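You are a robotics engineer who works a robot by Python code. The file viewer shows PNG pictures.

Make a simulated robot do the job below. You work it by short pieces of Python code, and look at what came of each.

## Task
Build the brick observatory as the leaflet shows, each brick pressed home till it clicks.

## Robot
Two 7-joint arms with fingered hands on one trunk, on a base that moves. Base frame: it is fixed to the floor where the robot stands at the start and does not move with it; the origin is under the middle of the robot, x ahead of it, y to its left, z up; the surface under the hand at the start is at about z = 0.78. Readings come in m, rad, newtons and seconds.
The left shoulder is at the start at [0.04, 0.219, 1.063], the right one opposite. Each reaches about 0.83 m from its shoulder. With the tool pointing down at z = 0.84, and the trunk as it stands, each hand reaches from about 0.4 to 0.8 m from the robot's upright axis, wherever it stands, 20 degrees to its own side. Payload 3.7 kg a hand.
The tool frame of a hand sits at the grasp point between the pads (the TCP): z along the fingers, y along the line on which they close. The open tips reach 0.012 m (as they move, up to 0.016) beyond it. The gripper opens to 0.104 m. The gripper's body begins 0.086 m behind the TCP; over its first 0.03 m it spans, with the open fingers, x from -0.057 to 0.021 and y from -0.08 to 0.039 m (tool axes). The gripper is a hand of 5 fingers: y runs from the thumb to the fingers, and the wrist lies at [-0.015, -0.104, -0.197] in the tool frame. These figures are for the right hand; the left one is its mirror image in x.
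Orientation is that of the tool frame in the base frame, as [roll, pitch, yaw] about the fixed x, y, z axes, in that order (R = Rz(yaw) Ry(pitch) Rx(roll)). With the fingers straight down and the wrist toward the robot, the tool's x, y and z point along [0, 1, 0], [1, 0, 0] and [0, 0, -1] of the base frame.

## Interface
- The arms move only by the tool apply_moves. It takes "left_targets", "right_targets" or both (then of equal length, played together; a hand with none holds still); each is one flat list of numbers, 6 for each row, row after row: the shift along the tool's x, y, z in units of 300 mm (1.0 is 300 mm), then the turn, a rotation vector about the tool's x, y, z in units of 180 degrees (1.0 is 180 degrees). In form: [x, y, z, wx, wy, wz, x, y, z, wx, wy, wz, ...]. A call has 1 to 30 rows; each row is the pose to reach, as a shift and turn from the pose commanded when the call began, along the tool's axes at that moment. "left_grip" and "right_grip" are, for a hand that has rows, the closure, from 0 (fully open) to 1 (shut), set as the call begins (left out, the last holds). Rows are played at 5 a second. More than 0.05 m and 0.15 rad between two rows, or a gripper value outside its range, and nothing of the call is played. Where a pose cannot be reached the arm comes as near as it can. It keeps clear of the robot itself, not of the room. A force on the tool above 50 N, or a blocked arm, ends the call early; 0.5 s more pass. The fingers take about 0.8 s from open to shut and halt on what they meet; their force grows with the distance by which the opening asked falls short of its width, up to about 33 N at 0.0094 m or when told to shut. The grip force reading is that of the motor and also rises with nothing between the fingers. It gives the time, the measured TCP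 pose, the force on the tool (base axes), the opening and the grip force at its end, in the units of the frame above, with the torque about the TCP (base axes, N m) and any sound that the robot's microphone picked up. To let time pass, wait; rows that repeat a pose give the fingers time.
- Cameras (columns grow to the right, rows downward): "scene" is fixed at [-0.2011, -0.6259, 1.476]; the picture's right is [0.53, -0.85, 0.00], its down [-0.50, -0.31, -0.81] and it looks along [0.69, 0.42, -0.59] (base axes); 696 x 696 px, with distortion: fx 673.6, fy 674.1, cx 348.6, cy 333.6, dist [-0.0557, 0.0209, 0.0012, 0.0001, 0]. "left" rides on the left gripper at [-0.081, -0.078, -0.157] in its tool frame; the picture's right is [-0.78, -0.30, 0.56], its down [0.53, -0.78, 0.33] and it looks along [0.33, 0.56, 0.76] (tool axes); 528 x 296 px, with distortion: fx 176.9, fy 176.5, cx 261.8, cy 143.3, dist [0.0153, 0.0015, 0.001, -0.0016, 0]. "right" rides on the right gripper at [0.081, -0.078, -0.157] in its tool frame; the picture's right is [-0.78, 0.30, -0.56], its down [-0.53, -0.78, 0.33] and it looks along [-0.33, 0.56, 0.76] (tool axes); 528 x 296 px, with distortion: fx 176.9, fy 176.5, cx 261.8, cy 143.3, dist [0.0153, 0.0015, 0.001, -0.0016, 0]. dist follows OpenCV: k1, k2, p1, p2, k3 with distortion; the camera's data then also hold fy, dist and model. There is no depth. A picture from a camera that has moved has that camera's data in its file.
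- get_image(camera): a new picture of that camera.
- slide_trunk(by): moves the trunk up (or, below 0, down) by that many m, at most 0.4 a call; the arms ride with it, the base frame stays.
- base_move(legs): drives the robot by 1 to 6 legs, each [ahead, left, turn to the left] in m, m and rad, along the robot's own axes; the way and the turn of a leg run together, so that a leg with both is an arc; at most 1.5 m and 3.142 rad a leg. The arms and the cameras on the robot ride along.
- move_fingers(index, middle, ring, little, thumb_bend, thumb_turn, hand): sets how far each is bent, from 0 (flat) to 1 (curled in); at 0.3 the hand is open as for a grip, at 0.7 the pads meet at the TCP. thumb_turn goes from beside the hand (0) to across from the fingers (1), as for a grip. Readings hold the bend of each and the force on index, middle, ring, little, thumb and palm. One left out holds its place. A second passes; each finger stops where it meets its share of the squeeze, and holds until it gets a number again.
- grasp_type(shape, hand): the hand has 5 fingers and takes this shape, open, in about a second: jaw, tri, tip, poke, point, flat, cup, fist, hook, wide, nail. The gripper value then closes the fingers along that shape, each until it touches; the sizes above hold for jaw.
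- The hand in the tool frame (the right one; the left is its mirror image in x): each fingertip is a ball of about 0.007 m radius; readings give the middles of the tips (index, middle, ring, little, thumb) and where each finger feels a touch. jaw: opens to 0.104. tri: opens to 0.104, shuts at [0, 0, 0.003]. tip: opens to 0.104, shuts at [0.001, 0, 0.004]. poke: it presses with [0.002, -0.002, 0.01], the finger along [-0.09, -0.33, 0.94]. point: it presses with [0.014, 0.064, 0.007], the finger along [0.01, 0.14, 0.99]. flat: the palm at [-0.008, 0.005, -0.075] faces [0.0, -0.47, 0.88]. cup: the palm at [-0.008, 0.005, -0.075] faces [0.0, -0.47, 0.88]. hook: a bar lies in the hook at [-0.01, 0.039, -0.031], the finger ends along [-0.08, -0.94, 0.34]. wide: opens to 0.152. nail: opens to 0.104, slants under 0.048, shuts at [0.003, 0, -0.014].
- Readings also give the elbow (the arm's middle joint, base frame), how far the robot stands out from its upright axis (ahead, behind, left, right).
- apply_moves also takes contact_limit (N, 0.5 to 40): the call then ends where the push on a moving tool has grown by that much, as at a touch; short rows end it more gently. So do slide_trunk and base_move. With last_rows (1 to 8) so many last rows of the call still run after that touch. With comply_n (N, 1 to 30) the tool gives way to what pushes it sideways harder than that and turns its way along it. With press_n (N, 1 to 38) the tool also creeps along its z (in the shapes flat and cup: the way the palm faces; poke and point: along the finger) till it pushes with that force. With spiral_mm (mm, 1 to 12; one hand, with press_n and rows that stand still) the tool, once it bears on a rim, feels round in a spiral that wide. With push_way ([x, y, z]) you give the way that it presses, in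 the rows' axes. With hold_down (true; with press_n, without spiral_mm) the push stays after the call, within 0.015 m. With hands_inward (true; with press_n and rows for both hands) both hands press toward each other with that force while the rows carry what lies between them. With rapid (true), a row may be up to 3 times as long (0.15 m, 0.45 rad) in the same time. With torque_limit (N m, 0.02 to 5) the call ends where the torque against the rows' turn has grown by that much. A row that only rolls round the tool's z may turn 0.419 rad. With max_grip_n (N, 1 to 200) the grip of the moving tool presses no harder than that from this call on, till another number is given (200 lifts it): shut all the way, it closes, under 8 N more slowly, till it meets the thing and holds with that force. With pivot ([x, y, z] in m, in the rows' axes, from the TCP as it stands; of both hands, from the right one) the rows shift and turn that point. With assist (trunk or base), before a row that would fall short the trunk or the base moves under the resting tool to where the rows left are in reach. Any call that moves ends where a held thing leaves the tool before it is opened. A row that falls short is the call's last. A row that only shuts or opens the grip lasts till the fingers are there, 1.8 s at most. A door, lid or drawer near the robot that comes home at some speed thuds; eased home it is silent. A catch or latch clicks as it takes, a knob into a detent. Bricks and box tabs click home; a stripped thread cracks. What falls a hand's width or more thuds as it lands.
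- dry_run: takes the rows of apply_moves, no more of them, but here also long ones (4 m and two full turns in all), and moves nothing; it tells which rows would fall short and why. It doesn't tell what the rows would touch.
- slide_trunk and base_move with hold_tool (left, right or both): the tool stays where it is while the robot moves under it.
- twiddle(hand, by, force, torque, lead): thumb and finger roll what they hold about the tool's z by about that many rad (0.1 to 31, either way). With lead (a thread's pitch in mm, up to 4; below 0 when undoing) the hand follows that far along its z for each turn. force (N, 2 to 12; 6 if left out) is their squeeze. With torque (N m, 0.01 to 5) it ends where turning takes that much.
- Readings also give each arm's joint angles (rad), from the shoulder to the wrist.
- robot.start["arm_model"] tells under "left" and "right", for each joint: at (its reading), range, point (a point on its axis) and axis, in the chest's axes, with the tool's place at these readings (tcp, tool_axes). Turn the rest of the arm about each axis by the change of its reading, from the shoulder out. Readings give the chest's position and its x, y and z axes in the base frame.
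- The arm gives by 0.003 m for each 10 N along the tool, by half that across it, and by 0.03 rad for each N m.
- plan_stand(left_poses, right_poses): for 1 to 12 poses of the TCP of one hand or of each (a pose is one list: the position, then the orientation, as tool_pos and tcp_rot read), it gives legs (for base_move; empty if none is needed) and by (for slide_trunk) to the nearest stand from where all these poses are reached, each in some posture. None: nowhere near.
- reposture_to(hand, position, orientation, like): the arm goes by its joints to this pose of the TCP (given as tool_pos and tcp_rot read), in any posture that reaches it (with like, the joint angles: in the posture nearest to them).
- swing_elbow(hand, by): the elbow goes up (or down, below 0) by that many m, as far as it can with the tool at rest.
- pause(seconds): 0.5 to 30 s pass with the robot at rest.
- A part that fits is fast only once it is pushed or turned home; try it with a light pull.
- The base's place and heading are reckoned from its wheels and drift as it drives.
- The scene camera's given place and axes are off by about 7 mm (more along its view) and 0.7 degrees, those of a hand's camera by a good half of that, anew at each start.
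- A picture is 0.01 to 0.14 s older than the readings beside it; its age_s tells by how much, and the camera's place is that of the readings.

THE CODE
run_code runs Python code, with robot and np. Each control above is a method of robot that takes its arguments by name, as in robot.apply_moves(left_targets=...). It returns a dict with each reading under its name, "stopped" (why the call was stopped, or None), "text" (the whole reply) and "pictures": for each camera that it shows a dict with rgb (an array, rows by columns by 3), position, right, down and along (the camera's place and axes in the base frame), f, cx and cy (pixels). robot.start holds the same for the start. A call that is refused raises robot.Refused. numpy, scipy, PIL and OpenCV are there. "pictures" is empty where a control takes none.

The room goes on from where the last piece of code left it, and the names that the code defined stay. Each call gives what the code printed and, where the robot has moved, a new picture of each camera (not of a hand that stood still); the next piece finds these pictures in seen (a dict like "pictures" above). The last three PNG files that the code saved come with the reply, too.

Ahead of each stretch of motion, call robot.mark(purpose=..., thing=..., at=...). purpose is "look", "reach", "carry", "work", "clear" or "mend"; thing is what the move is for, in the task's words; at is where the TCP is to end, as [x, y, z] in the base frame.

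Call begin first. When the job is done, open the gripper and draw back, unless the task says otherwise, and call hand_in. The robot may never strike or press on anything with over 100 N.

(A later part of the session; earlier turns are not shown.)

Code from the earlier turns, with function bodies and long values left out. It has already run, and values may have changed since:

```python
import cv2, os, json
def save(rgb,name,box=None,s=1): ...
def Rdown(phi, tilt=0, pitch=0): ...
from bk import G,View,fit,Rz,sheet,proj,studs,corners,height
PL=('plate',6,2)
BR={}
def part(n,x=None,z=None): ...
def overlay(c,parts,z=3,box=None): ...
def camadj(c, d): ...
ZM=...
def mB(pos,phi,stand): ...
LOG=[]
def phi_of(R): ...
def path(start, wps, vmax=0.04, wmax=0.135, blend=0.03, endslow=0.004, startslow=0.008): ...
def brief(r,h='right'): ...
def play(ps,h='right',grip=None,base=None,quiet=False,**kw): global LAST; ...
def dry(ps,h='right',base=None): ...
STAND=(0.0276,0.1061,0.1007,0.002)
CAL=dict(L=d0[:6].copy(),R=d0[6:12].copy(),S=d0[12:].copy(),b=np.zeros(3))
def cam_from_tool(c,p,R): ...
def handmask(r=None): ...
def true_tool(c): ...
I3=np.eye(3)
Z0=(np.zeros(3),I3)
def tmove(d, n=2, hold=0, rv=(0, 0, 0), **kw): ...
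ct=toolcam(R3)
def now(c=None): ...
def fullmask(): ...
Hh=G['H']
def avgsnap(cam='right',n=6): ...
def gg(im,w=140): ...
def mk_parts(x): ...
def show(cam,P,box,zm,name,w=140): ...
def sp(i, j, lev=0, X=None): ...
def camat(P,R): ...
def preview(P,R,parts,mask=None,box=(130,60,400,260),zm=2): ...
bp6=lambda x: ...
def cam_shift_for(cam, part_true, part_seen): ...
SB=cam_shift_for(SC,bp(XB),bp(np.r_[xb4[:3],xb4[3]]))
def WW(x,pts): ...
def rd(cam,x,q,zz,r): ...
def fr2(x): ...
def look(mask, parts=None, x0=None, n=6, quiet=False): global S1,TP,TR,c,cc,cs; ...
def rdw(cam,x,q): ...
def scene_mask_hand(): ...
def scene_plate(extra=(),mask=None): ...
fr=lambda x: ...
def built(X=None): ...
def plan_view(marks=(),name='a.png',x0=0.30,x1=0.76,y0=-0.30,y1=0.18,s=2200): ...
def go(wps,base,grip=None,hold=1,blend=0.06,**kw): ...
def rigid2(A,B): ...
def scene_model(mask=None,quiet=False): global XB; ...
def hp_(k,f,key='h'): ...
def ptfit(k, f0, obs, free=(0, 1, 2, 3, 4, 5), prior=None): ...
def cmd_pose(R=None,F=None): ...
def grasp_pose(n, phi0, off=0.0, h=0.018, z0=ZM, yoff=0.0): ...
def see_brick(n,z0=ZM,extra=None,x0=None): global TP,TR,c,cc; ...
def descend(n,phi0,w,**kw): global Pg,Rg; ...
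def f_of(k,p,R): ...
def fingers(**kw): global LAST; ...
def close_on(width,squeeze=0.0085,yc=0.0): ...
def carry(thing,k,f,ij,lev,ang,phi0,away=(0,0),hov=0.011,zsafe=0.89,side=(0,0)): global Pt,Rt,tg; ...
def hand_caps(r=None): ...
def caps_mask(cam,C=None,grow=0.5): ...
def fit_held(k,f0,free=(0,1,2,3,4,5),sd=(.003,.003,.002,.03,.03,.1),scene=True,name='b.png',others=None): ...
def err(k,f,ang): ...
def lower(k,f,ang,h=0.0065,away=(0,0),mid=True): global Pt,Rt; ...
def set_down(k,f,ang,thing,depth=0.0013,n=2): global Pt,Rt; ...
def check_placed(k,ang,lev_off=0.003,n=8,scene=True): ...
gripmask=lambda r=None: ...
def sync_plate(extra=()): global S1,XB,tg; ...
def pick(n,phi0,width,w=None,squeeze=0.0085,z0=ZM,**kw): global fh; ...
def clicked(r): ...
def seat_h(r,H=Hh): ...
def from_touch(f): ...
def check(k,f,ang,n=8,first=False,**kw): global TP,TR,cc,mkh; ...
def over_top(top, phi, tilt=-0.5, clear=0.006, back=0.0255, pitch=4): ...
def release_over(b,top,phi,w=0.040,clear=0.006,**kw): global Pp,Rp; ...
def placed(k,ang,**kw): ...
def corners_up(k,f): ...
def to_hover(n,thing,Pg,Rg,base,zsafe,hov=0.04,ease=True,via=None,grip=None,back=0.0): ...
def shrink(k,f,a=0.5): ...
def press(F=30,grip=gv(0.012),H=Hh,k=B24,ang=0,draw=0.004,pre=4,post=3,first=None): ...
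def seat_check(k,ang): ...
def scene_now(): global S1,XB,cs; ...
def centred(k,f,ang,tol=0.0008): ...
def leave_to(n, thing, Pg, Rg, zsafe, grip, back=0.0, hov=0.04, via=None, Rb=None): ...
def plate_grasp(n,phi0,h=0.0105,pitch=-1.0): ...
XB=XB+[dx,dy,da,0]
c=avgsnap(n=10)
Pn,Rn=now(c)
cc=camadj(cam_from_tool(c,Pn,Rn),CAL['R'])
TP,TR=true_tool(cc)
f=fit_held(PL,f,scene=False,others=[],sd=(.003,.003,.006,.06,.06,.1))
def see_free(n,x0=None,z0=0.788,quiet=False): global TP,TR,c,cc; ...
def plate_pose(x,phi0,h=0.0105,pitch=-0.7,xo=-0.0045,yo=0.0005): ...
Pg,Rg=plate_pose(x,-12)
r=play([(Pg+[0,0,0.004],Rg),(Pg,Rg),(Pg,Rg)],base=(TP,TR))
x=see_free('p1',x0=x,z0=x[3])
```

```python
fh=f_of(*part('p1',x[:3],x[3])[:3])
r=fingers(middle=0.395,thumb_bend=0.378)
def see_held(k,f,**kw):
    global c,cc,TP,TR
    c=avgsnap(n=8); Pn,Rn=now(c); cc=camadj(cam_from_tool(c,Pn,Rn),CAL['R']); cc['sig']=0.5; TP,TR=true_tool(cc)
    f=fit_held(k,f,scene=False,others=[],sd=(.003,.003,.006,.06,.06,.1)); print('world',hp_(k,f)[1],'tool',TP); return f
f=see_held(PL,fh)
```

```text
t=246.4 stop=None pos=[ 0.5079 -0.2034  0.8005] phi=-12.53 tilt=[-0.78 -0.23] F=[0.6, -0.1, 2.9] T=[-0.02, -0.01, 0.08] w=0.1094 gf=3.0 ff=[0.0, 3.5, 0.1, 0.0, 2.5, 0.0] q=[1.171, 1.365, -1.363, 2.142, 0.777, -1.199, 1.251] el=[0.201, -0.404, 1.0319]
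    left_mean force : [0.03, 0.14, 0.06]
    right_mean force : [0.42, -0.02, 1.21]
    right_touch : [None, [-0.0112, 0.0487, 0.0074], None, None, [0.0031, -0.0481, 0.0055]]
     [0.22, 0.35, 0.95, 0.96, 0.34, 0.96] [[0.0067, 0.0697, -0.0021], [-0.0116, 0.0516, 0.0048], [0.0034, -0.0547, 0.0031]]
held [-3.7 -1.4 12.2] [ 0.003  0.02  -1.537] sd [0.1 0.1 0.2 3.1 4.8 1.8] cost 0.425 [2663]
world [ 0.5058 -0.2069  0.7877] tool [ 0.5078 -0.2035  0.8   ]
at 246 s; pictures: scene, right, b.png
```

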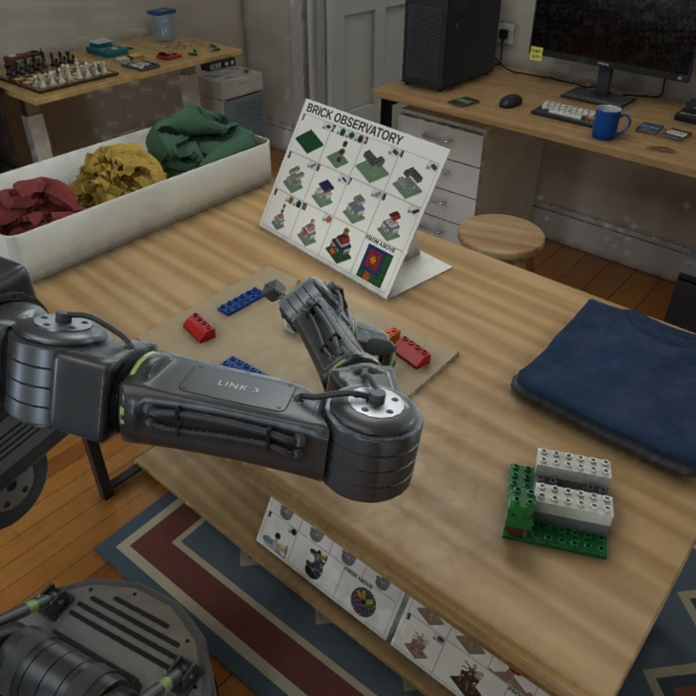

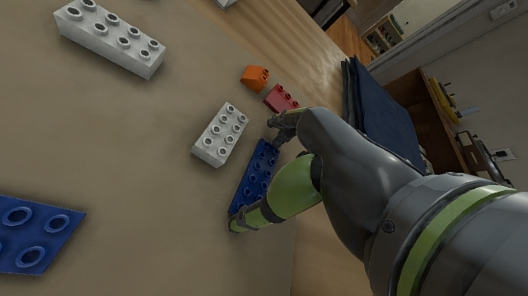

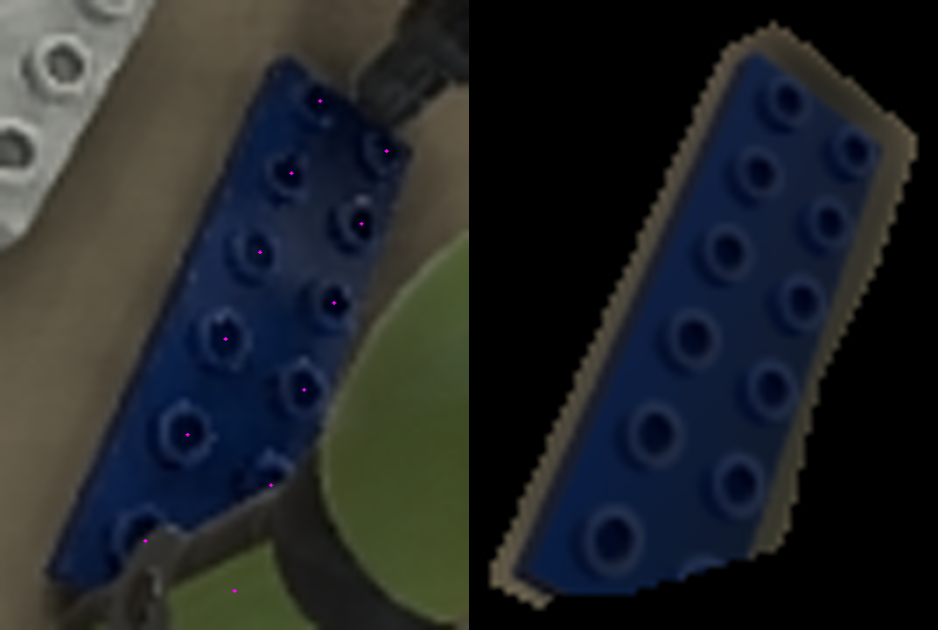

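```python
robot.mark(purpose='carry',thing='first blue 2x6 plate',at=(sp(2.5,2.5,2*Hh)+[0,0,0.012]).tolist())
r=play([(np.array([0,0,-0.003]),I3),(np.array([0,0,-0.009]),I3)],base=Z0)
print(r['right_bend'],[r['right_fingertips'][i] for i in(0,1,4)])
f=see_held(PL,f)
```

```text
t=247.6 stop=stopped in row 2 (right hand): the held thing left the tool; the commanded pose is now the measured one pos=[ 0.5077 -0.2021  0.8079] phi=-12.59 tilt=[-0.72 -0.23] F=[0.0, -0.2, 0.4] T=[0.02, -0.03, -0.01] w=0.1072 gf=0.3 ff=[0.1, 0.2, 0.0, 0.1, 0.0, 0.0] q=[1.183, 1.365, -1.349, 2.147, 0.798, -1.218, 1.243] el=[0.1994, -0.4039, 1.0319]
    right joints allow a turn about the tool's z of : [1.92, -3.84]
    stopped in row 2 (right hand) : the held thing left the tool; the commanded pose is now the measured one
[0.22, 0.39, 0.95, 0.96, 0.38, 0.97] [[0.0067, 0.0697, -0.0021], [-0.0128, 0.0453, 0.0054], [0.0019, -0.0525, 0.0031]]
held [-2.3 -0.6 16.4] [ 0.012  0.097 -1.499] sd [0.1 0.2 0.2 4.  6.  2.2] cost 0.401 [2203]
world [ 0.5066 -0.205   0.7913] tool [ 0.5075 -0.2027  0.8077]
at 248 s; pictures: scene, right, b.png
```

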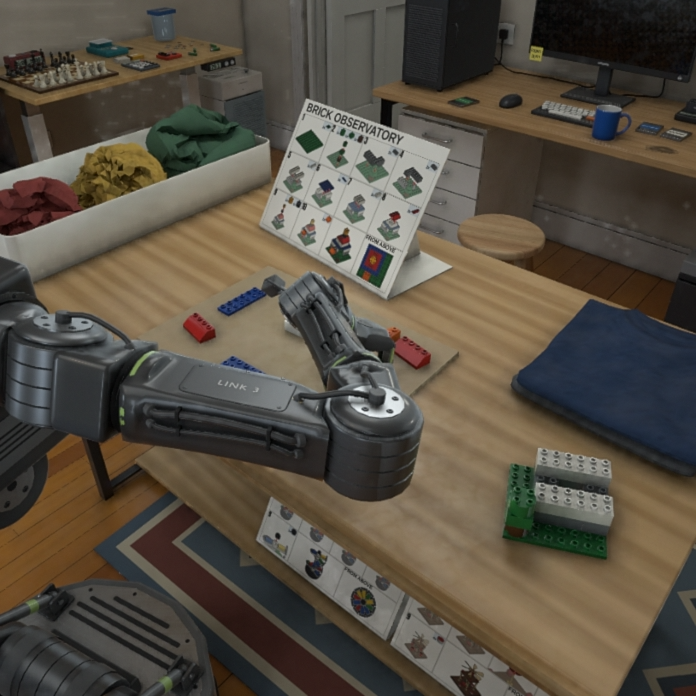

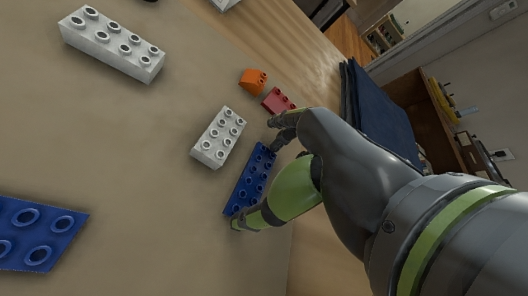

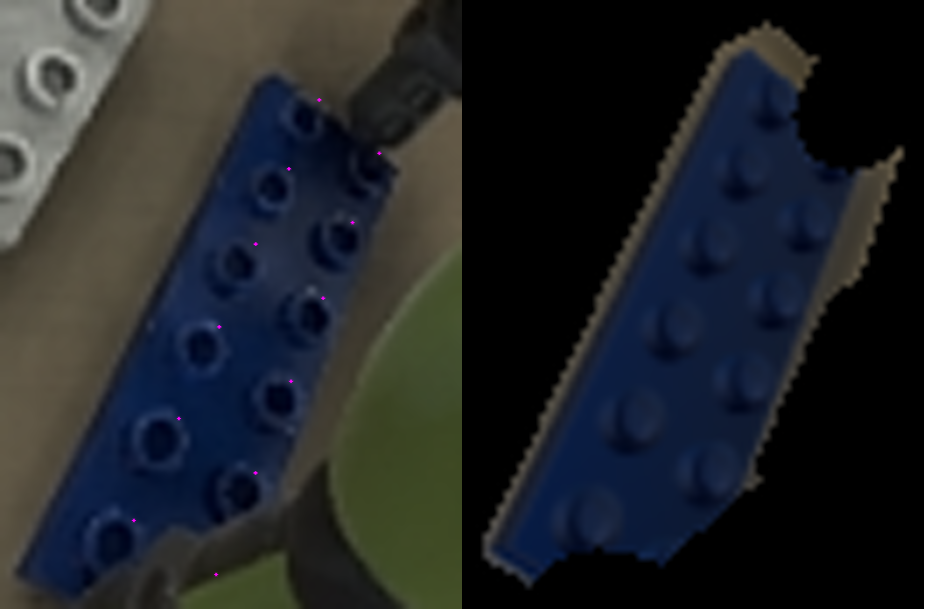

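```python
x=see_free('p1',x0=np.array([0.504,-0.206,2.87]),z0=0.789)
v=View(cc,[part('p1',x[:3],x[3])],6,mask=fullmask()); best=[]
for dx in np.arange(-0.006,0.0061,0.002):
    for dy in np.arange(-0.004,0.0041,0.002):
        for da in(-0.05,0,0.05):
            v.keys=None; best.append((v.solve(v.basis([part('p1',x[:3]+[dx,dy,da],0.789)]))[-1],dx,dy,da))
best.sort(); print(best[:2]); x=see_free('p1',x0=x[:3]+best[0][1:],z0=0.789); BR['p1']['x']=x[:3]
for n,ph in(('p1',-103),('p1',77),('p2',-6),('p3',-98),('p3',82)): print(n,ph,round(mB(np.r_[BR[n]['x'][:2],0.795],ph,STAND),3),round(mB(np.r_[BR[n]['x'][:2],0.87],ph,STAND),3))
for ij in((2.5,2.5),(2.5,4.5),(2.5,6.5)): print(ij,[round(mB(sp(*ij,2*Hh)+[0,0,z_],np.degrees(XB[2])-90,STAND),3) for z_ in(0.005,0.07)])
def onplane(cam,q,z):
    u=cv2.undistortPoints(np.array([[q]],float),np.array([[673.6,0,348.6],[0,674.1,333.6],[0,0,1]]),np.array([-0.0557,0.0209,0.0012,0.0001,0]))[0,0]
    d=cam['right']*u[0]+cam['down']*u[1]+cam['along']; return cam['position']+d*(z-cam['position'][2])/d[2]
print([onplane(SB,q,ZM).round(3) for q in((458,354),(388,422),(272,266),(138,341))])
```

```text
p1 at [ 0.5034 -0.205   2.8506  0.7893] moved [-0.64  0.98 -1.11  0.29] cost 0.269 n 2541 in tool [-0.0031 -0.0038  0.0183  0.013   0.0032 -1.5008]
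[(0.25615887850309166, np.float64(0.0), np.float64(0.0), 0), (0.31515433230642503, np.float64(-0.002), np.float64(0.0), 0)]
p1 at [ 0.5034 -0.2051  2.8504  0.7892] moved [ 0.02 -0.05 -0.01  0.22] cost 0.268 n 2541 in tool [-0.0031 -0.0038  0.0184  0.013   0.0032 -1.5007]
p1 -103 0.248 0.176
p1 77 0.76 0.749
p2 -6 0.13 0.094
p3 -98 0.008 0.077
p3 82 0.529 0.548
(2.5, 2.5) [np.float64(0.76), np.float64(0.676)]
(2.5, 4.5) [np.float64(0.672), np.float64(0.674)]
(2.5, 6.5) [np.float64(0.573), np.float64(0.575)]
[array([ 0.675, -0.303,  0.786]), array([ 0.466, -0.286,  0.786]), array([0.74 , 0.143, 0.786]), array([0.408, 0.179, 0.786])]
at 248 s; pictures: a.png
```

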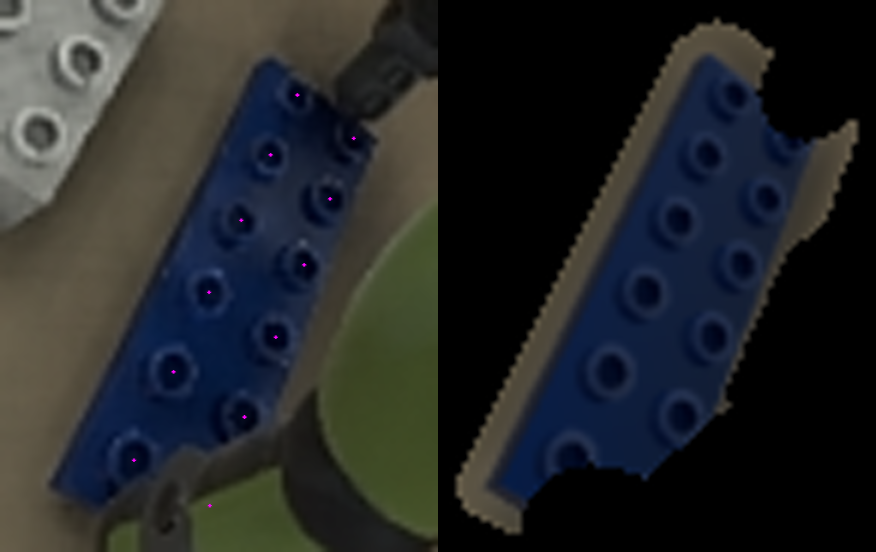

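```python
x=BR['p1']['x']; u=np.array([np.cos(x[2]-np.pi),np.sin(x[2]-np.pi),0]); base=(TP.copy(),TR.copy())
p1_=TP+TR@[0.004,0,0]+[0,0,-0.001]
drag=[(p1_,TR)]+[(p1_-u*d,TR) for d in(0.006,0.016,0.026,0.032,0.034)]
xn=np.r_[x[:2]-0.030*u[:2],x[2]]; ph=np.degrees(x[2])-270
Ph=np.r_[xn[:2],0.789+0.042]; Rh=Rdown(ph)
ps=drag+path(drag[-1],[(drag[-1][0]+[0,0,0.034],TR),(Ph+[0,0,0.016],Rdown((ph+phi_of(TR))/2)),(Ph+[0,0,0.006],Rh)],blend=0.02,startslow=0.008)
print(ph,len(ps),dry(ps,base=base))
robot.mark(purpose='mend',thing='first blue 2x6 plate, draw it clear of the white brick and turn the hand across it',at=Ph.tolist())
if 'every row is in reach' in dry(ps,base=base):
    r=play(ps,base=base)
    r=robot.grasp_type(shape='nail',hand='right'); LAST=r; LOG.append({k:v for k,v in r.items() if k!='pictures'}); brief(r); print(r['right_bend'],r['right_fingertips'])
    c=avgsnap(); save(cv2.resize(gg(c['rgb'],130),None,fx=2.5,fy=2.5,interpolation=cv2.INTER_CUBIC),'a.png')
```

```text
-106.68191955063494 23 every row is in reach
t=252.8 stop=None pos=[ 0.4756 -0.1958  0.8377] phi=-106.84 tilt=[-0.03 -0.11] F=[-0.2, 0.4, 0.8] T=[0.0, -0.01, 0.02] w=0.1072 gf=0.1 ff=[0.0, 0.0, 0.0, 0.0, 0.0, 0.0] q=[1.749, 0.908, -1.885, 1.838, 1.456, -1.997, 2.852] el=[0.3187, -0.3233, 1.0907]
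    right joints allow a turn about the tool's z of : [0.175, -5.585]
t=253.7 stop=None pos=[ 0.4757 -0.196   0.8376] phi=-106.84 tilt=[-0.03 -0.11] F=[-0.8, -0.6, 0.4] T=[0.0, 0.0, 0.0] w=0.1035 gf=0.0 ff=[0.0, 0.0, 0.0, 0.0, 0.0, 0.1] q=[1.747, 0.908, -1.885, 1.838, 1.456, -1.997, 2.85] el=[0.3187, -0.3233, 1.0907]
[0.3, 0.91, 0.95, 0.96, 0.33, 0.98] [[0.0003, 0.0581, 0.0029], [-0.0094, -0.004, -0.0429], [-0.0255, -0.0068, -0.0557], [-0.0374, -0.0078, -0.0619], [-0.0009, -0.0583, 0.0014]]
at 254 s; pictures: scene, right, a.png
```

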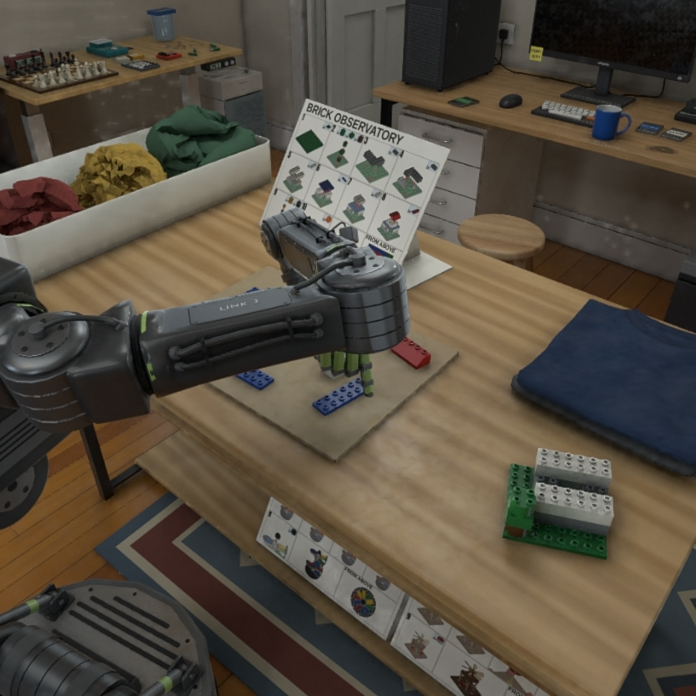

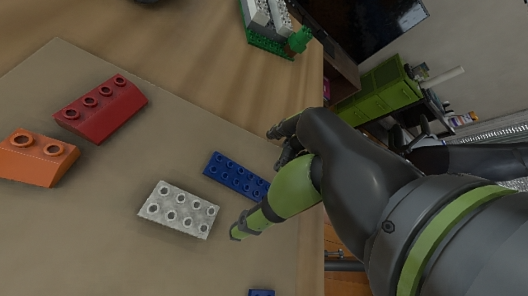

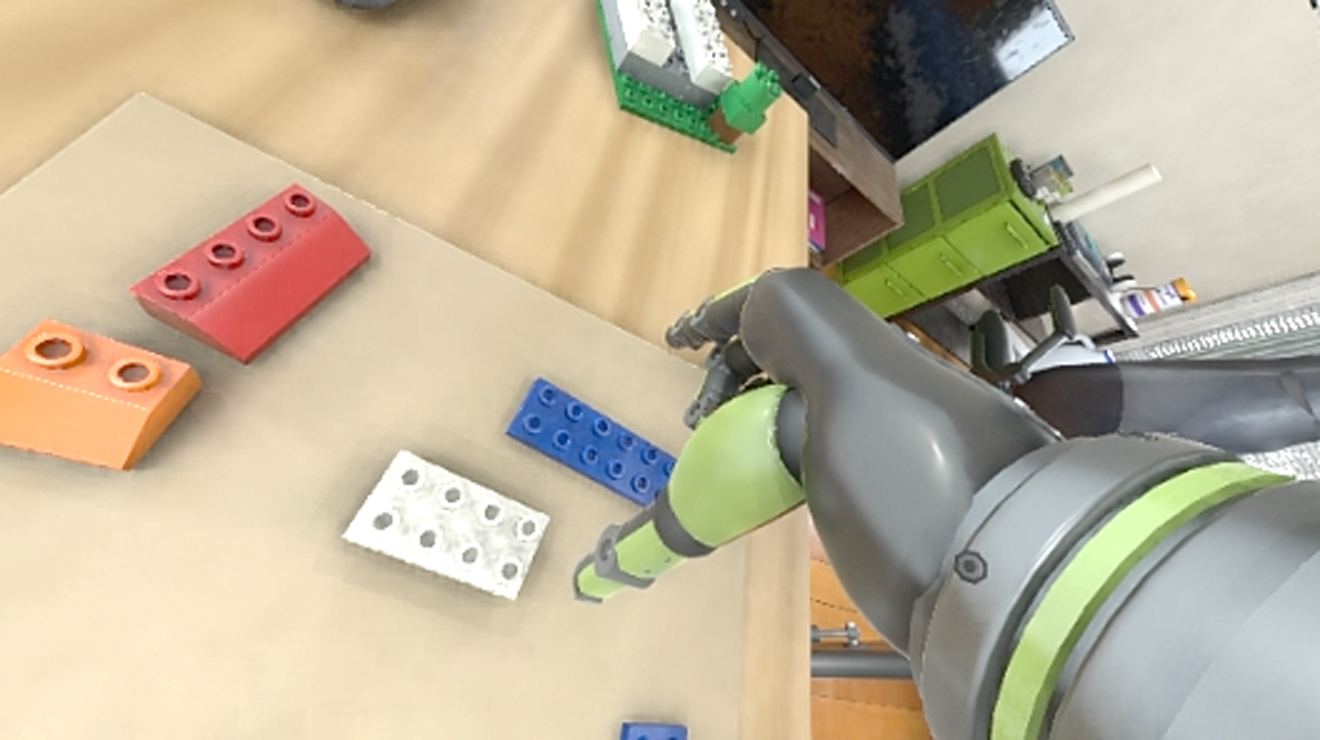

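```python
def find_free(n,x0,z0=0.788,span=0.008,da=0.08):
    global c,cc,TP,TR
    c=avgsnap(n=6); Pn,Rn=now(c); cc=camadj(cam_from_tool(c,Pn,Rn),CAL['R']); cc['sig']=0.5; TP,TR=true_tool(cc)
    occ=[part(k_) for k_ in BR if k_!=n and not BR[k_].get('gone') and np.linalg.norm(BR[k_]['x'][:2]-x0[:2])<0.13]
    v=View(cc,[part(n,x0[:3],z0)],10,mask=fullmask(),S=2,occ=occ); best=[]
    for dx in np.linspace(-span,span,7):
        for dy in np.linspace(-span,span,7):
            for a in(-da,0,da):
                v.keys=None; best.append((v.solve(v.basis([part(n,x0[:3]+[dx,dy,a],z0)]))[-1],dx,dy,a))
    best.sort(); return see_free(n,x0=x0[:3]+best[0][1:],z0=z0)
x=find_free('p1',xn); BR['p1']['x']=x[:3]
cs=avgsnap('scene',8); S1=dict(SB); S1['rgb']=cs['rgb']; q=proj(S1,np.array([np.r_[x[:2],0.79]]))[0].astype(int)
save(gg(overlay(S1,[part('p1')],7,(q[0]-60,q[1]-60,q[0]+70,q[1]+40)),150),'b.png')
```

```text
p1 at [ 0.4738 -0.1967  2.8505  0.7882] moved [-0.87 -0.28  0.    0.21] cost 0.122 n 2466 in tool [-0.0013  0.0007  0.0488  0.0012  0.0022  3.1392]
at 254 s; pictures: a.png, b.png
```

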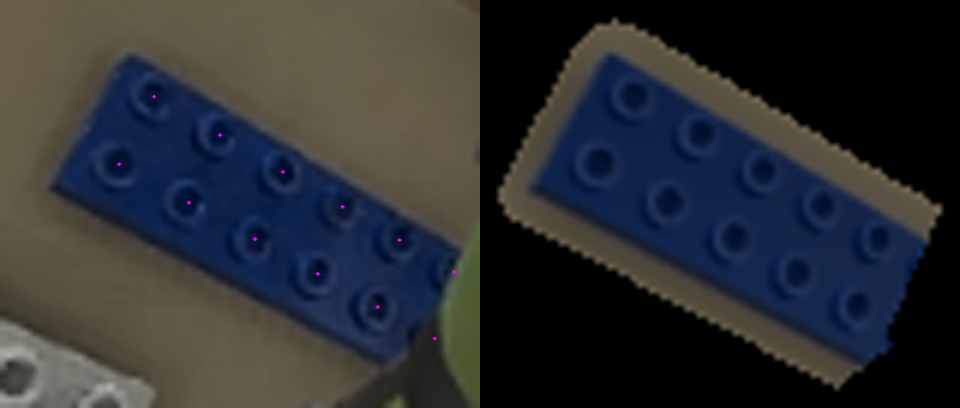

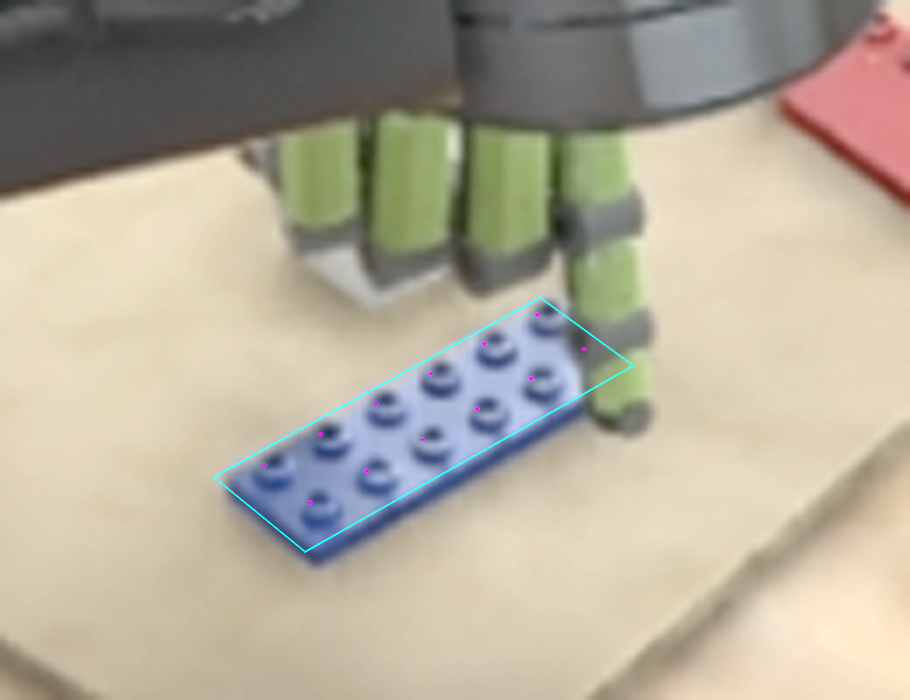

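```python
ph=np.degrees(x[2])-270; Rg=Rdown(ph); Pg=np.r_[x[:2],x[3]+0.020]-Rg@[0.002,0,0]
robot.mark(purpose='reach',thing='first blue 2x6 plate',at=(Pg-[0,0,0.018]).tolist())
r=go([(Pg,Rg)],(TP,TR),blend=0.01,startslow=0.005,grip=1-0.042/0.104)
print(r['right_bend'],r['right_fingertips'])
x=see_free('p1',x0=x,z0=x[3])
im=cv2.resize(gg(c['rgb'],110)[95:250,190:340],None,fx=6,fy=6,interpolation=cv2.INTER_CUBIC)
for q in proj(ct,np.array(r['right_fingertips'])): cv2.circle(im,(int((q[0]-190+.5)*6),int((q[1]-95+.5)*6)),3,(255,0,0),-1)
save(im,'c.png')
cs=avgsnap('scene',8); q=proj(S1,np.array([np.r_[x[:2],0.79]]))[0].astype(int)
save(cv2.resize(gg(cs['rgb'],150)[q[1]-60:q[1]+40,q[0]-60:q[0]+70],None,fx=7,fy=7,interpolation=cv2.INTER_CUBIC),'b.png')
```

```text
3 rows
t=254.9 stop=None pos=[ 0.4718 -0.1954  0.8081] phi=-106.33 tilt=[-0.02 -0.17] F=[0.7, 0.4, 0.2] T=[-0.03, -0.03, 0.03] w=0.0463 gf=0.0 ff=[0.0, 0.1, 0.0, 0.0, 0.1, 0.1] q=[1.798, 0.878, -2.049, 1.845, 1.468, -1.866, 2.882] el=[0.3205, -0.3171, 1.0985]
    right joints allow a turn about the tool's z of : [0.175, -5.585]
[0.63, 0.93, 0.95, 0.96, 0.39, 1.0] [[0.0002, 0.0289, -0.014], [-0.0091, -0.0034, -0.0465], [-0.0255, -0.0068, -0.0557], [-0.0374, -0.0078, -0.0619], [0.0007, -0.0313, -0.0143]]
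p1 at [ 0.4734 -0.1966  2.8496  0.7864] moved [-0.35  0.09 -0.05 -1.83] cost 0.098 n 2407 in tool [ 0.0022 -0.0002  0.0212  0.0014  0.0028 -3.1345]
at 255 s; pictures: scene, right, a.png, c.png, b.png
```

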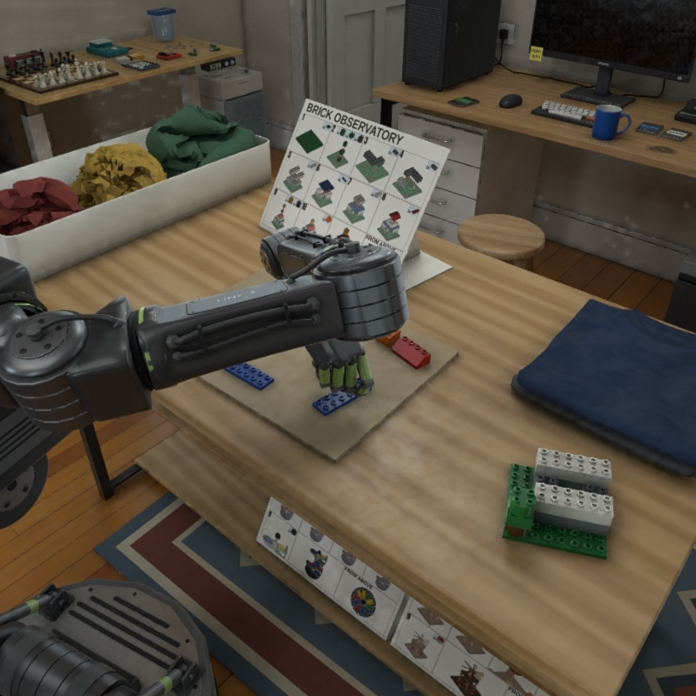

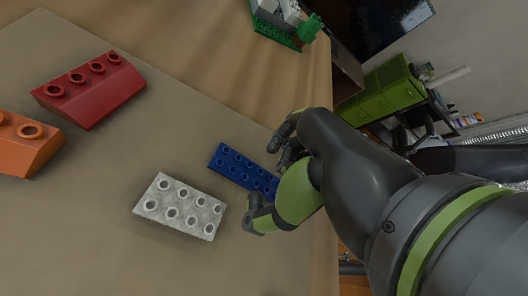

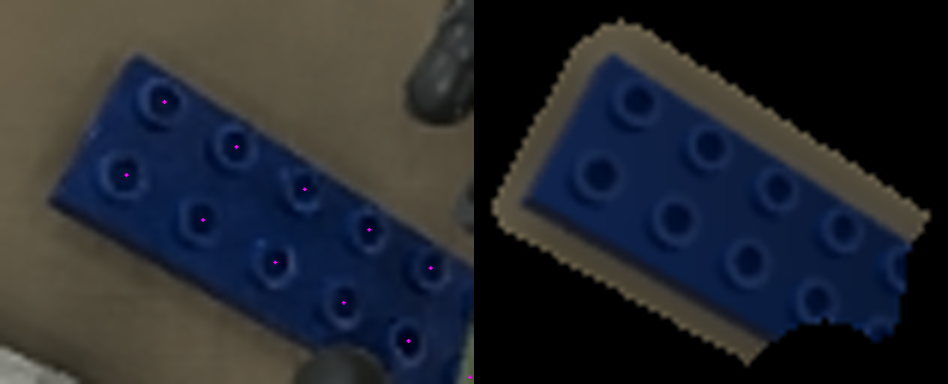

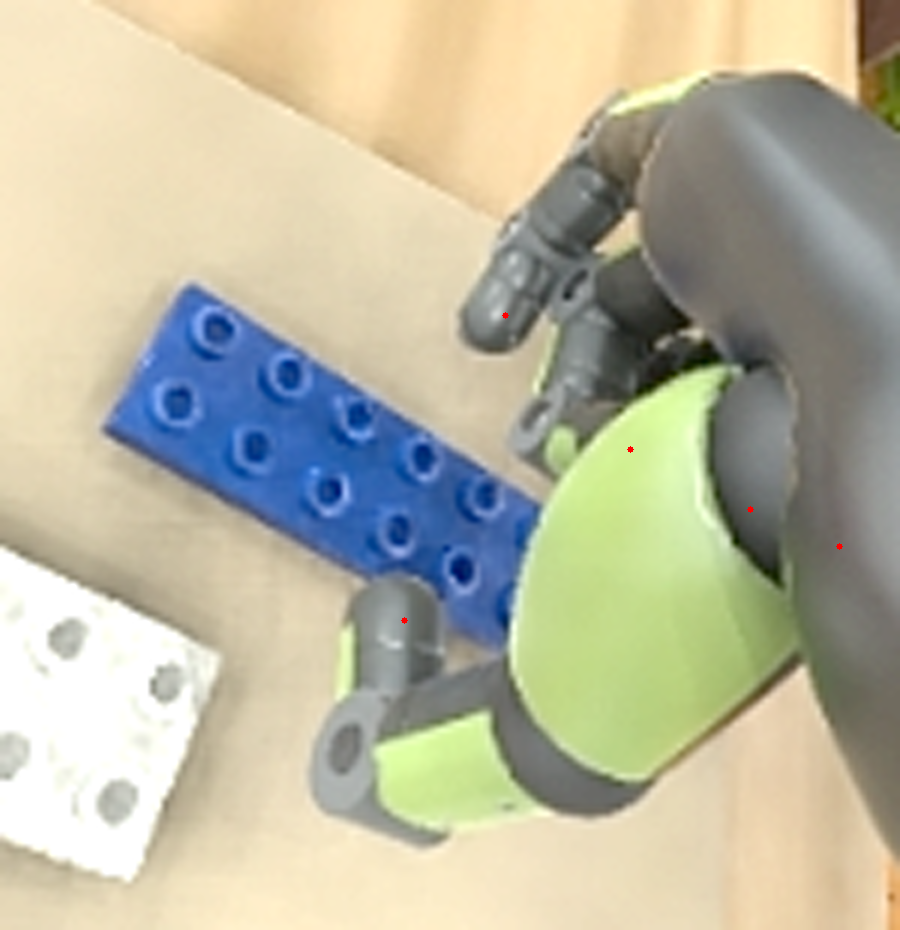

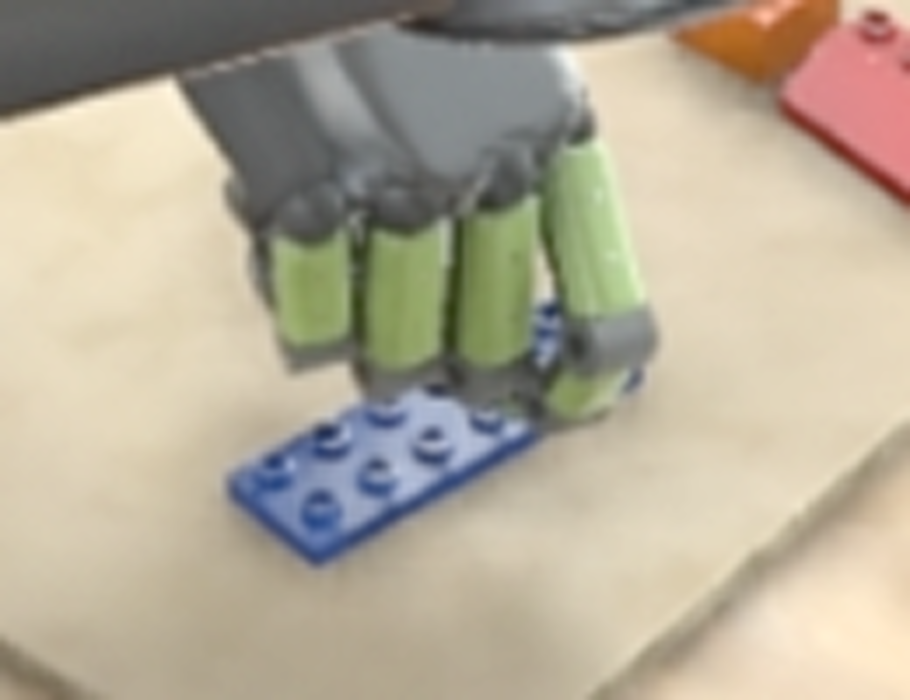

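```python
Pg=np.r_[x[:2],x[3]-0.0035]-Rg@[0.0004,-0.0012,0]
r=go([(Pg,Rg)],(TP,TR),blend=0.01,startslow=0.007,endslow=0.004,hold=0)
r=play([(np.zeros(3),I3)]*2,base=Z0,press_n=3)
print(r['right_bend'],r['right_fingertips'])
x=see_free('p1',x0=x,z0=x[3])
im=cv2.resize(gg(c['rgb'],110)[95:250,170:340],None,fx=6,fy=6,interpolation=cv2.INTER_CUBIC); save(im,'c.png')
```

```text
3 rows
t=256.0 stop=None pos=[ 0.4734 -0.1972  0.7825] phi=-106.84 tilt=[0.32 0.23] F=[-0.5, 0.2, -0.6] T=[0.0, 0.01, 0.01] w=0.0433 gf=0.0 ff=[0.0, 0.0, 0.0, 0.1, 0.0, 0.0] q=[1.738, 0.871, -2.059, 1.82, 1.431, -1.817, 2.899] el=[0.328, -0.3139, 1.0889]
    right joints allow a turn about the tool's z of : [0.175, -5.585]
t=256.7 stop=None pos=[ 0.4741 -0.198   0.7813] phi=-106.84 tilt=[0.21 0.23] F=[0.2, -0.1, 2.7] T=[-0.06, 0.05, 0.0] w=0.0432 gf=0.0 ff=[2.7, 0.0, 0.0, 0.1, 0.2, 0.0] q=[1.735, 0.869, -2.059, 1.82, 1.428, -1.815, 2.899] el=[0.3271, -0.3153, 1.0854]
    left_mean force : [-0.14, -0.2, -0.08]
    right_mean force : [0.12, -0.11, 0.65]
    right_touch : [[0.0051, 0.024, -0.0078], None, None, None, None]
    right joints allow a turn about the tool's z of : [0.175, -5.585]
[0.64, 0.93, 0.95, 0.96, 0.41, 1.0] [[0.0012, 0.0284, -0.0152], [-0.0091, -0.0034, -0.0465], [-0.0255, -0.0068, -0.0557], [-0.0374, -0.0078, -0.0619], [0.0009, -0.029, -0.0143]]
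p1 at [ 0.4733 -0.1966  2.8533  0.7868] moved [-0.07  0.02  0.21  0.42] cost 0.134 n 2402 in tool [ 0.     -0.0015 -0.0059 -0.0037 -0.0039  3.1346]
at 257 s; pictures: scene, right, a.png, c.png
```

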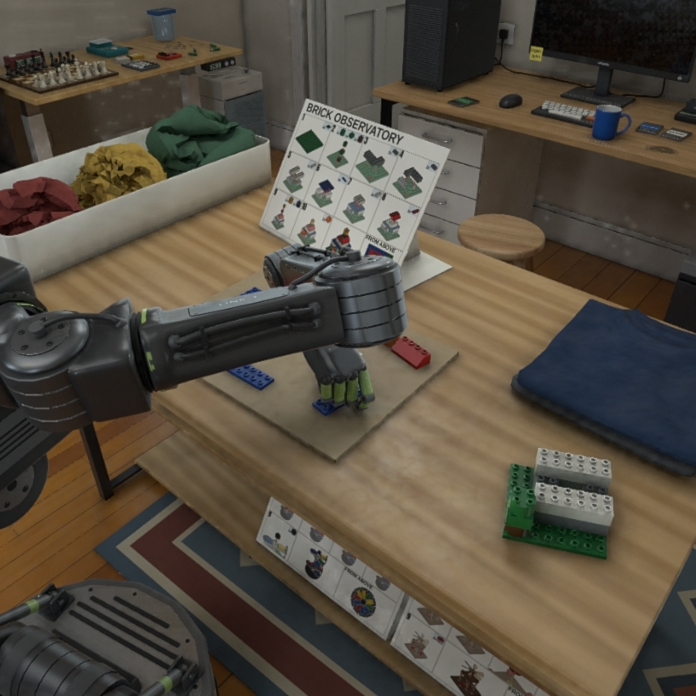

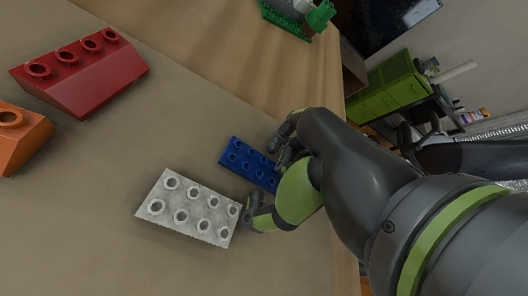

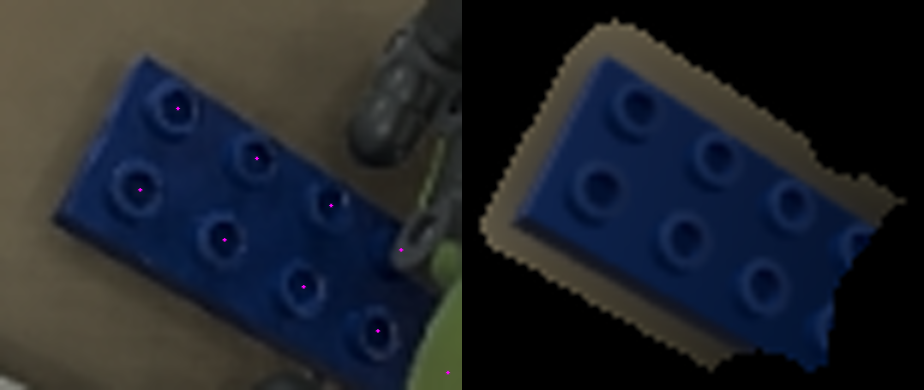

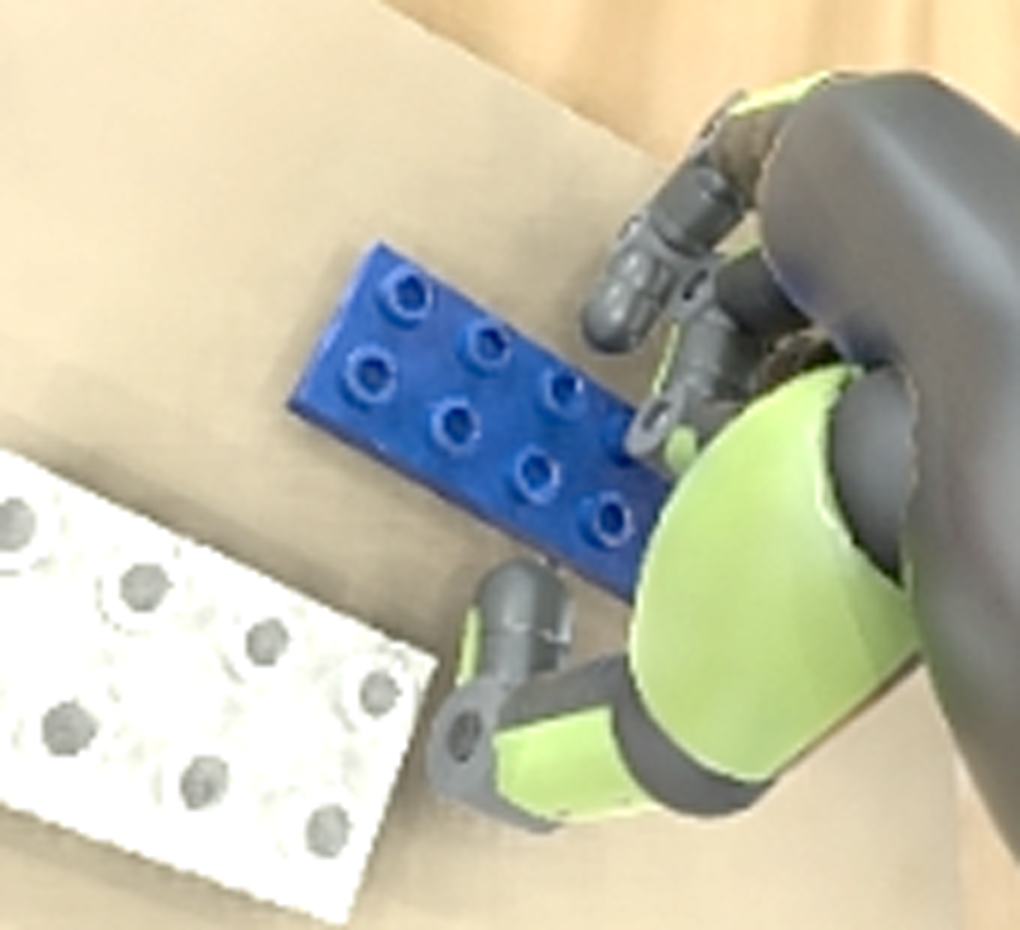

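```python
r=play([(np.zeros(3),I3)]*2,base=Z0,press_n=3,grip=1.0,max_grip_n=5)
print(r['right_bend'],r['right_fingertips'])
fh=f_of(*part('p1',x[:3],x[3])[:3])
def nailmask(r=None):
    r=LAST if r is None else r; T=proj(ct,np.array(r['right_fingertips'])); m=np.zeros((296,528),np.uint8); I=lambda q:tuple(np.round(q).astype(int).tolist())
    cv2.fillPoly(m,[np.array([[528,185],[470,170],[420,170],[380,140],[335,108],[312,103],[296,108],[284,120],[284,140],[279,152],[272,165],[274,176],[278,180],[273,196],[273,203],[254,208],[240,212],[239,222],[246,231],[262,236],[290,233],[322,208],[328,235],[366,270],[370,296],[528,296]])],1)
    cv2.line(m,I(T[4]),I([T[4][0]*0.3+175,T[4][1]*0.5+117]),1,19); cv2.line(m,I(T[0]),I([T[0][0]*0.4+174,T[0][1]*0.4+72]),1,16)
    return m
fullmask_tri=fullmask; gripmask_tri=gripmask
def fullmask(): return nailmask() if LAST.get('right_shape')=='nail' else handmask()|gripmask_tri()
def gripmask(r=None): return nailmask() if LAST.get('right_shape')=='nail' else gripmask_tri(r)
f=see_held(PL,fh)
im=cv2.resize(gg(c['rgb'],110)[95:250,170:340],None,fx=6,fy=6,interpolation=cv2.INTER_CUBIC); mm=cv2.resize(nailmask()[95:250,170:340],None,fx=6,fy=6,interpolation=cv2.INTER_NEAREST)
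cv2.drawContours(im,cv2.findContours(mm,cv2.RETR_LIST,cv2.CHAIN_APPROX_NONE)[0],-1,(255,0,0),1); save(im,'c.png')
```

```text
t=257.6 stop=None pos=[ 0.4741 -0.1981  0.7813] phi=-106.84 tilt=[0.21 0.34] F=[-0.2, -1.2, 4.3] T=[-0.03, -0.02, 0.0] w=0.0288 gf=3.7 ff=[5.1, 0.0, 0.0, 0.0, 2.0, 0.0] q=[1.735, 0.869, -2.059, 1.82, 1.426, -1.815, 2.899] el=[0.3271, -0.3153, 1.0854]
    left_mean force : [-0.03, -0.29, -0.24]
    right_mean force : [-0.34, -0.87, 3.04]
    right_touch : [[0.0045, 0.0153, -0.0093], None, None, None, [0.0023, -0.0169, -0.0131]]
    right joints allow a turn about the tool's z of : [0.175, -5.585]
[0.71, 0.93, 0.95, 0.96, 0.5, 1.0] [[0.0019, 0.0201, -0.0143], [-0.0091, -0.0034, -0.0465], [-0.0255, -0.0068, -0.0557], [-0.0374, -0.0078, -0.0619], [0.0021, -0.0236, -0.0151]]
held [ 0.4 -2.1 -6.3] [ 0.001 -0.01   3.135] sd [0.1 0.1 0.2 3.5 4.  2.3] cost 0.139 [2055]
world [ 0.4738 -0.1963  0.7873] tool [ 0.4729 -0.1981  0.7809]
at 258 s; pictures: scene, right, b.png, c.png
```

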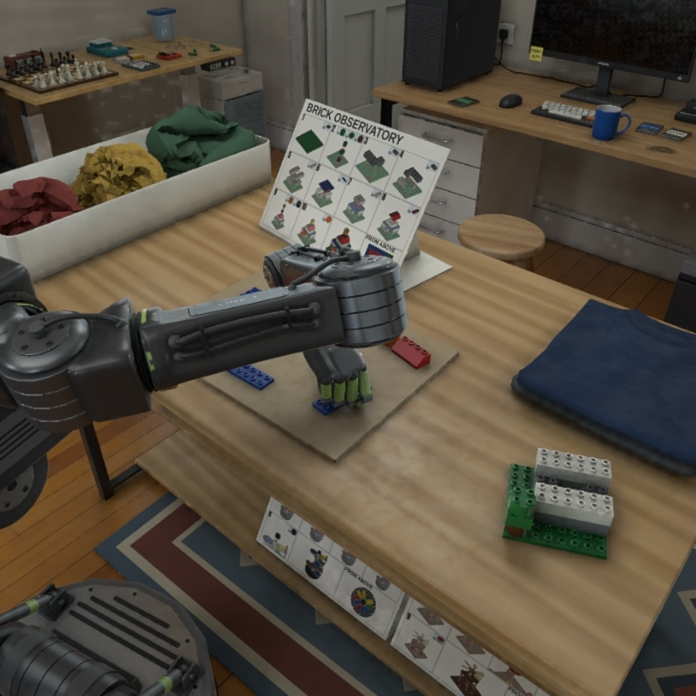

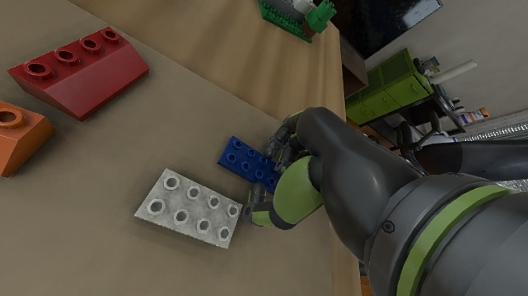

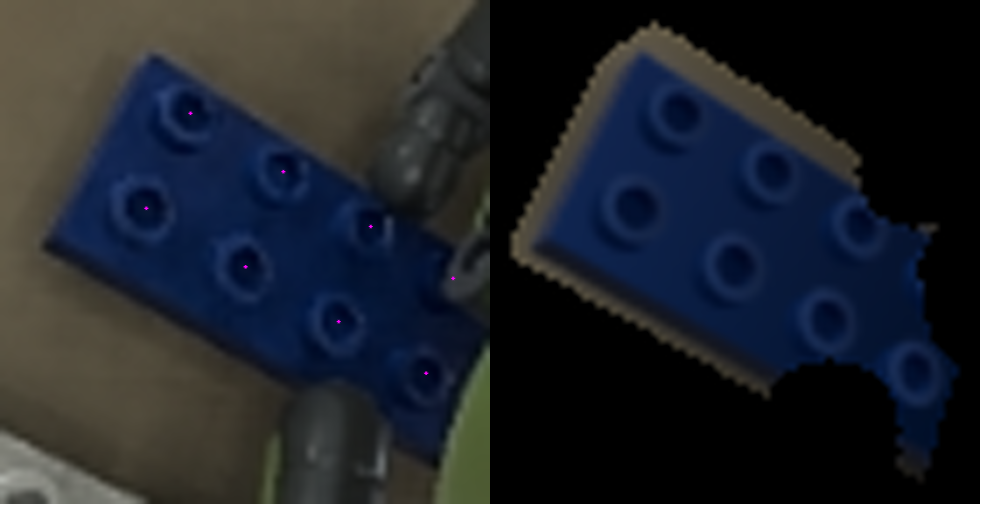

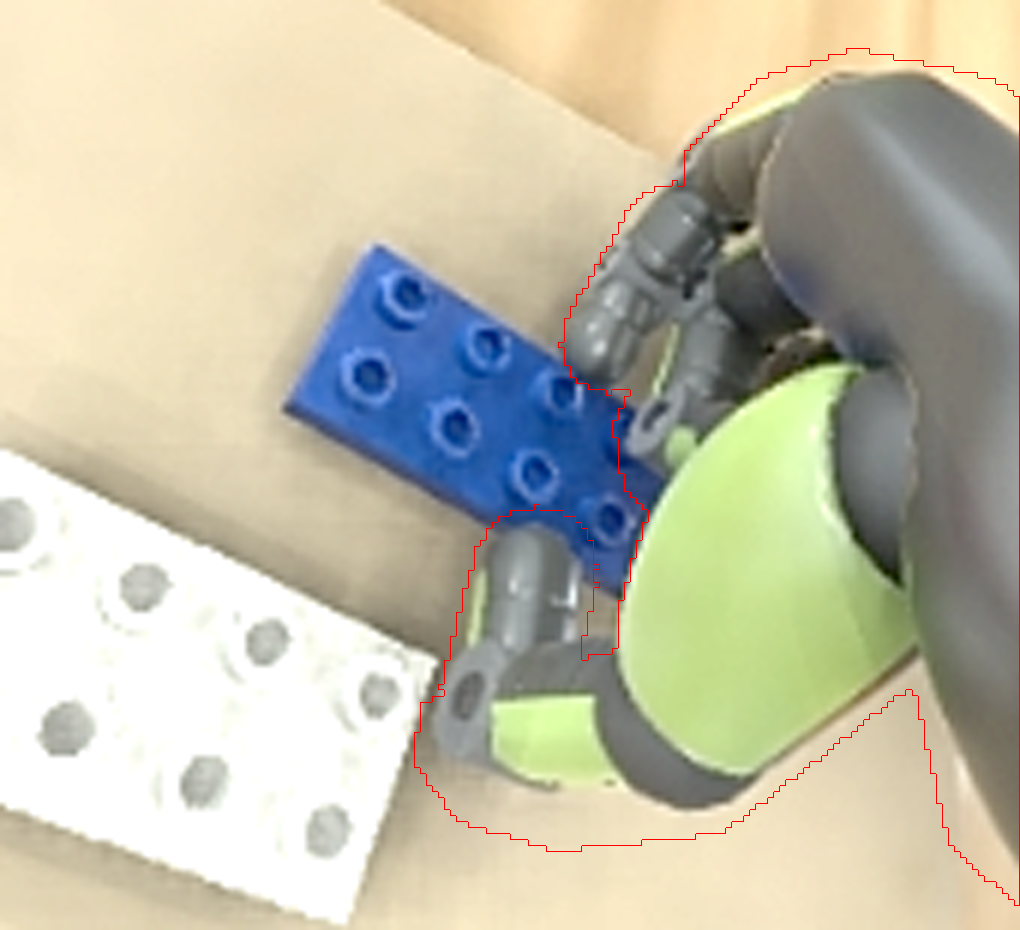

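```python
robot.mark(purpose='carry',thing='first blue 2x6 plate',at=(sp(2.5,2.5,2*Hh)+[0,0,-0.003]).tolist())
r=play([(np.array([0,0,-0.005]),I3),(np.array([0,0,-0.013]),I3)],base=Z0)
print(r['right_bend'],[r['right_fingertips'][i] for i in(0,1,4)])
f=see_held(PL,f)
cs=avgsnap('scene',8); q=proj(S1,np.array([np.r_[x[:2],0.79]]))[0].astype(int)
save(cv2.resize(gg(cs['rgb'],150)[q[1]-60:q[1]+40,q[0]-60:q[0]+70],None,fx=7,fy=7,interpolation=cv2.INTER_CUBIC),'c.png')
```

```text
t=259.2 stop=None pos=[ 0.4719 -0.1978  0.7926] phi=-106.84 tilt=[0.32 0.23] F=[-0.6, -0.2, 0.0] T=[0.04, 0.01, -0.02] w=0.0259 gf=5.3 ff=[5.1, 0.1, 0.0, 0.0, 5.1, 0.0] q=[1.758, 0.883, -2.047, 1.838, 1.442, -1.841, 2.894] el=[0.3231, -0.3189, 1.0906]
    right_touch : [[0.0003, 0.0156, -0.0099], None, None, None, [-0.0001, -0.0173, -0.0093]]
    right joints allow a turn about the tool's z of : [0.175, -5.585]
[0.71, 1.0, 1.0, 1.0, 0.5, 1.0] [[0.0032, 0.0201, -0.0135], [-0.0087, -0.0031, -0.057], [0.0025, -0.0211, -0.0136]]
held [ 0.2 -1.4 -4. ] [-0.01  -0.076  3.134] sd [0.1 0.1 0.2 3.9 4.3 2.5] cost 0.134 [2036]
world [ 0.4718 -0.1969  0.7968] tool [ 0.4712 -0.1982  0.7928]
at 259 s; pictures: scene, right, b.png, c.png
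```

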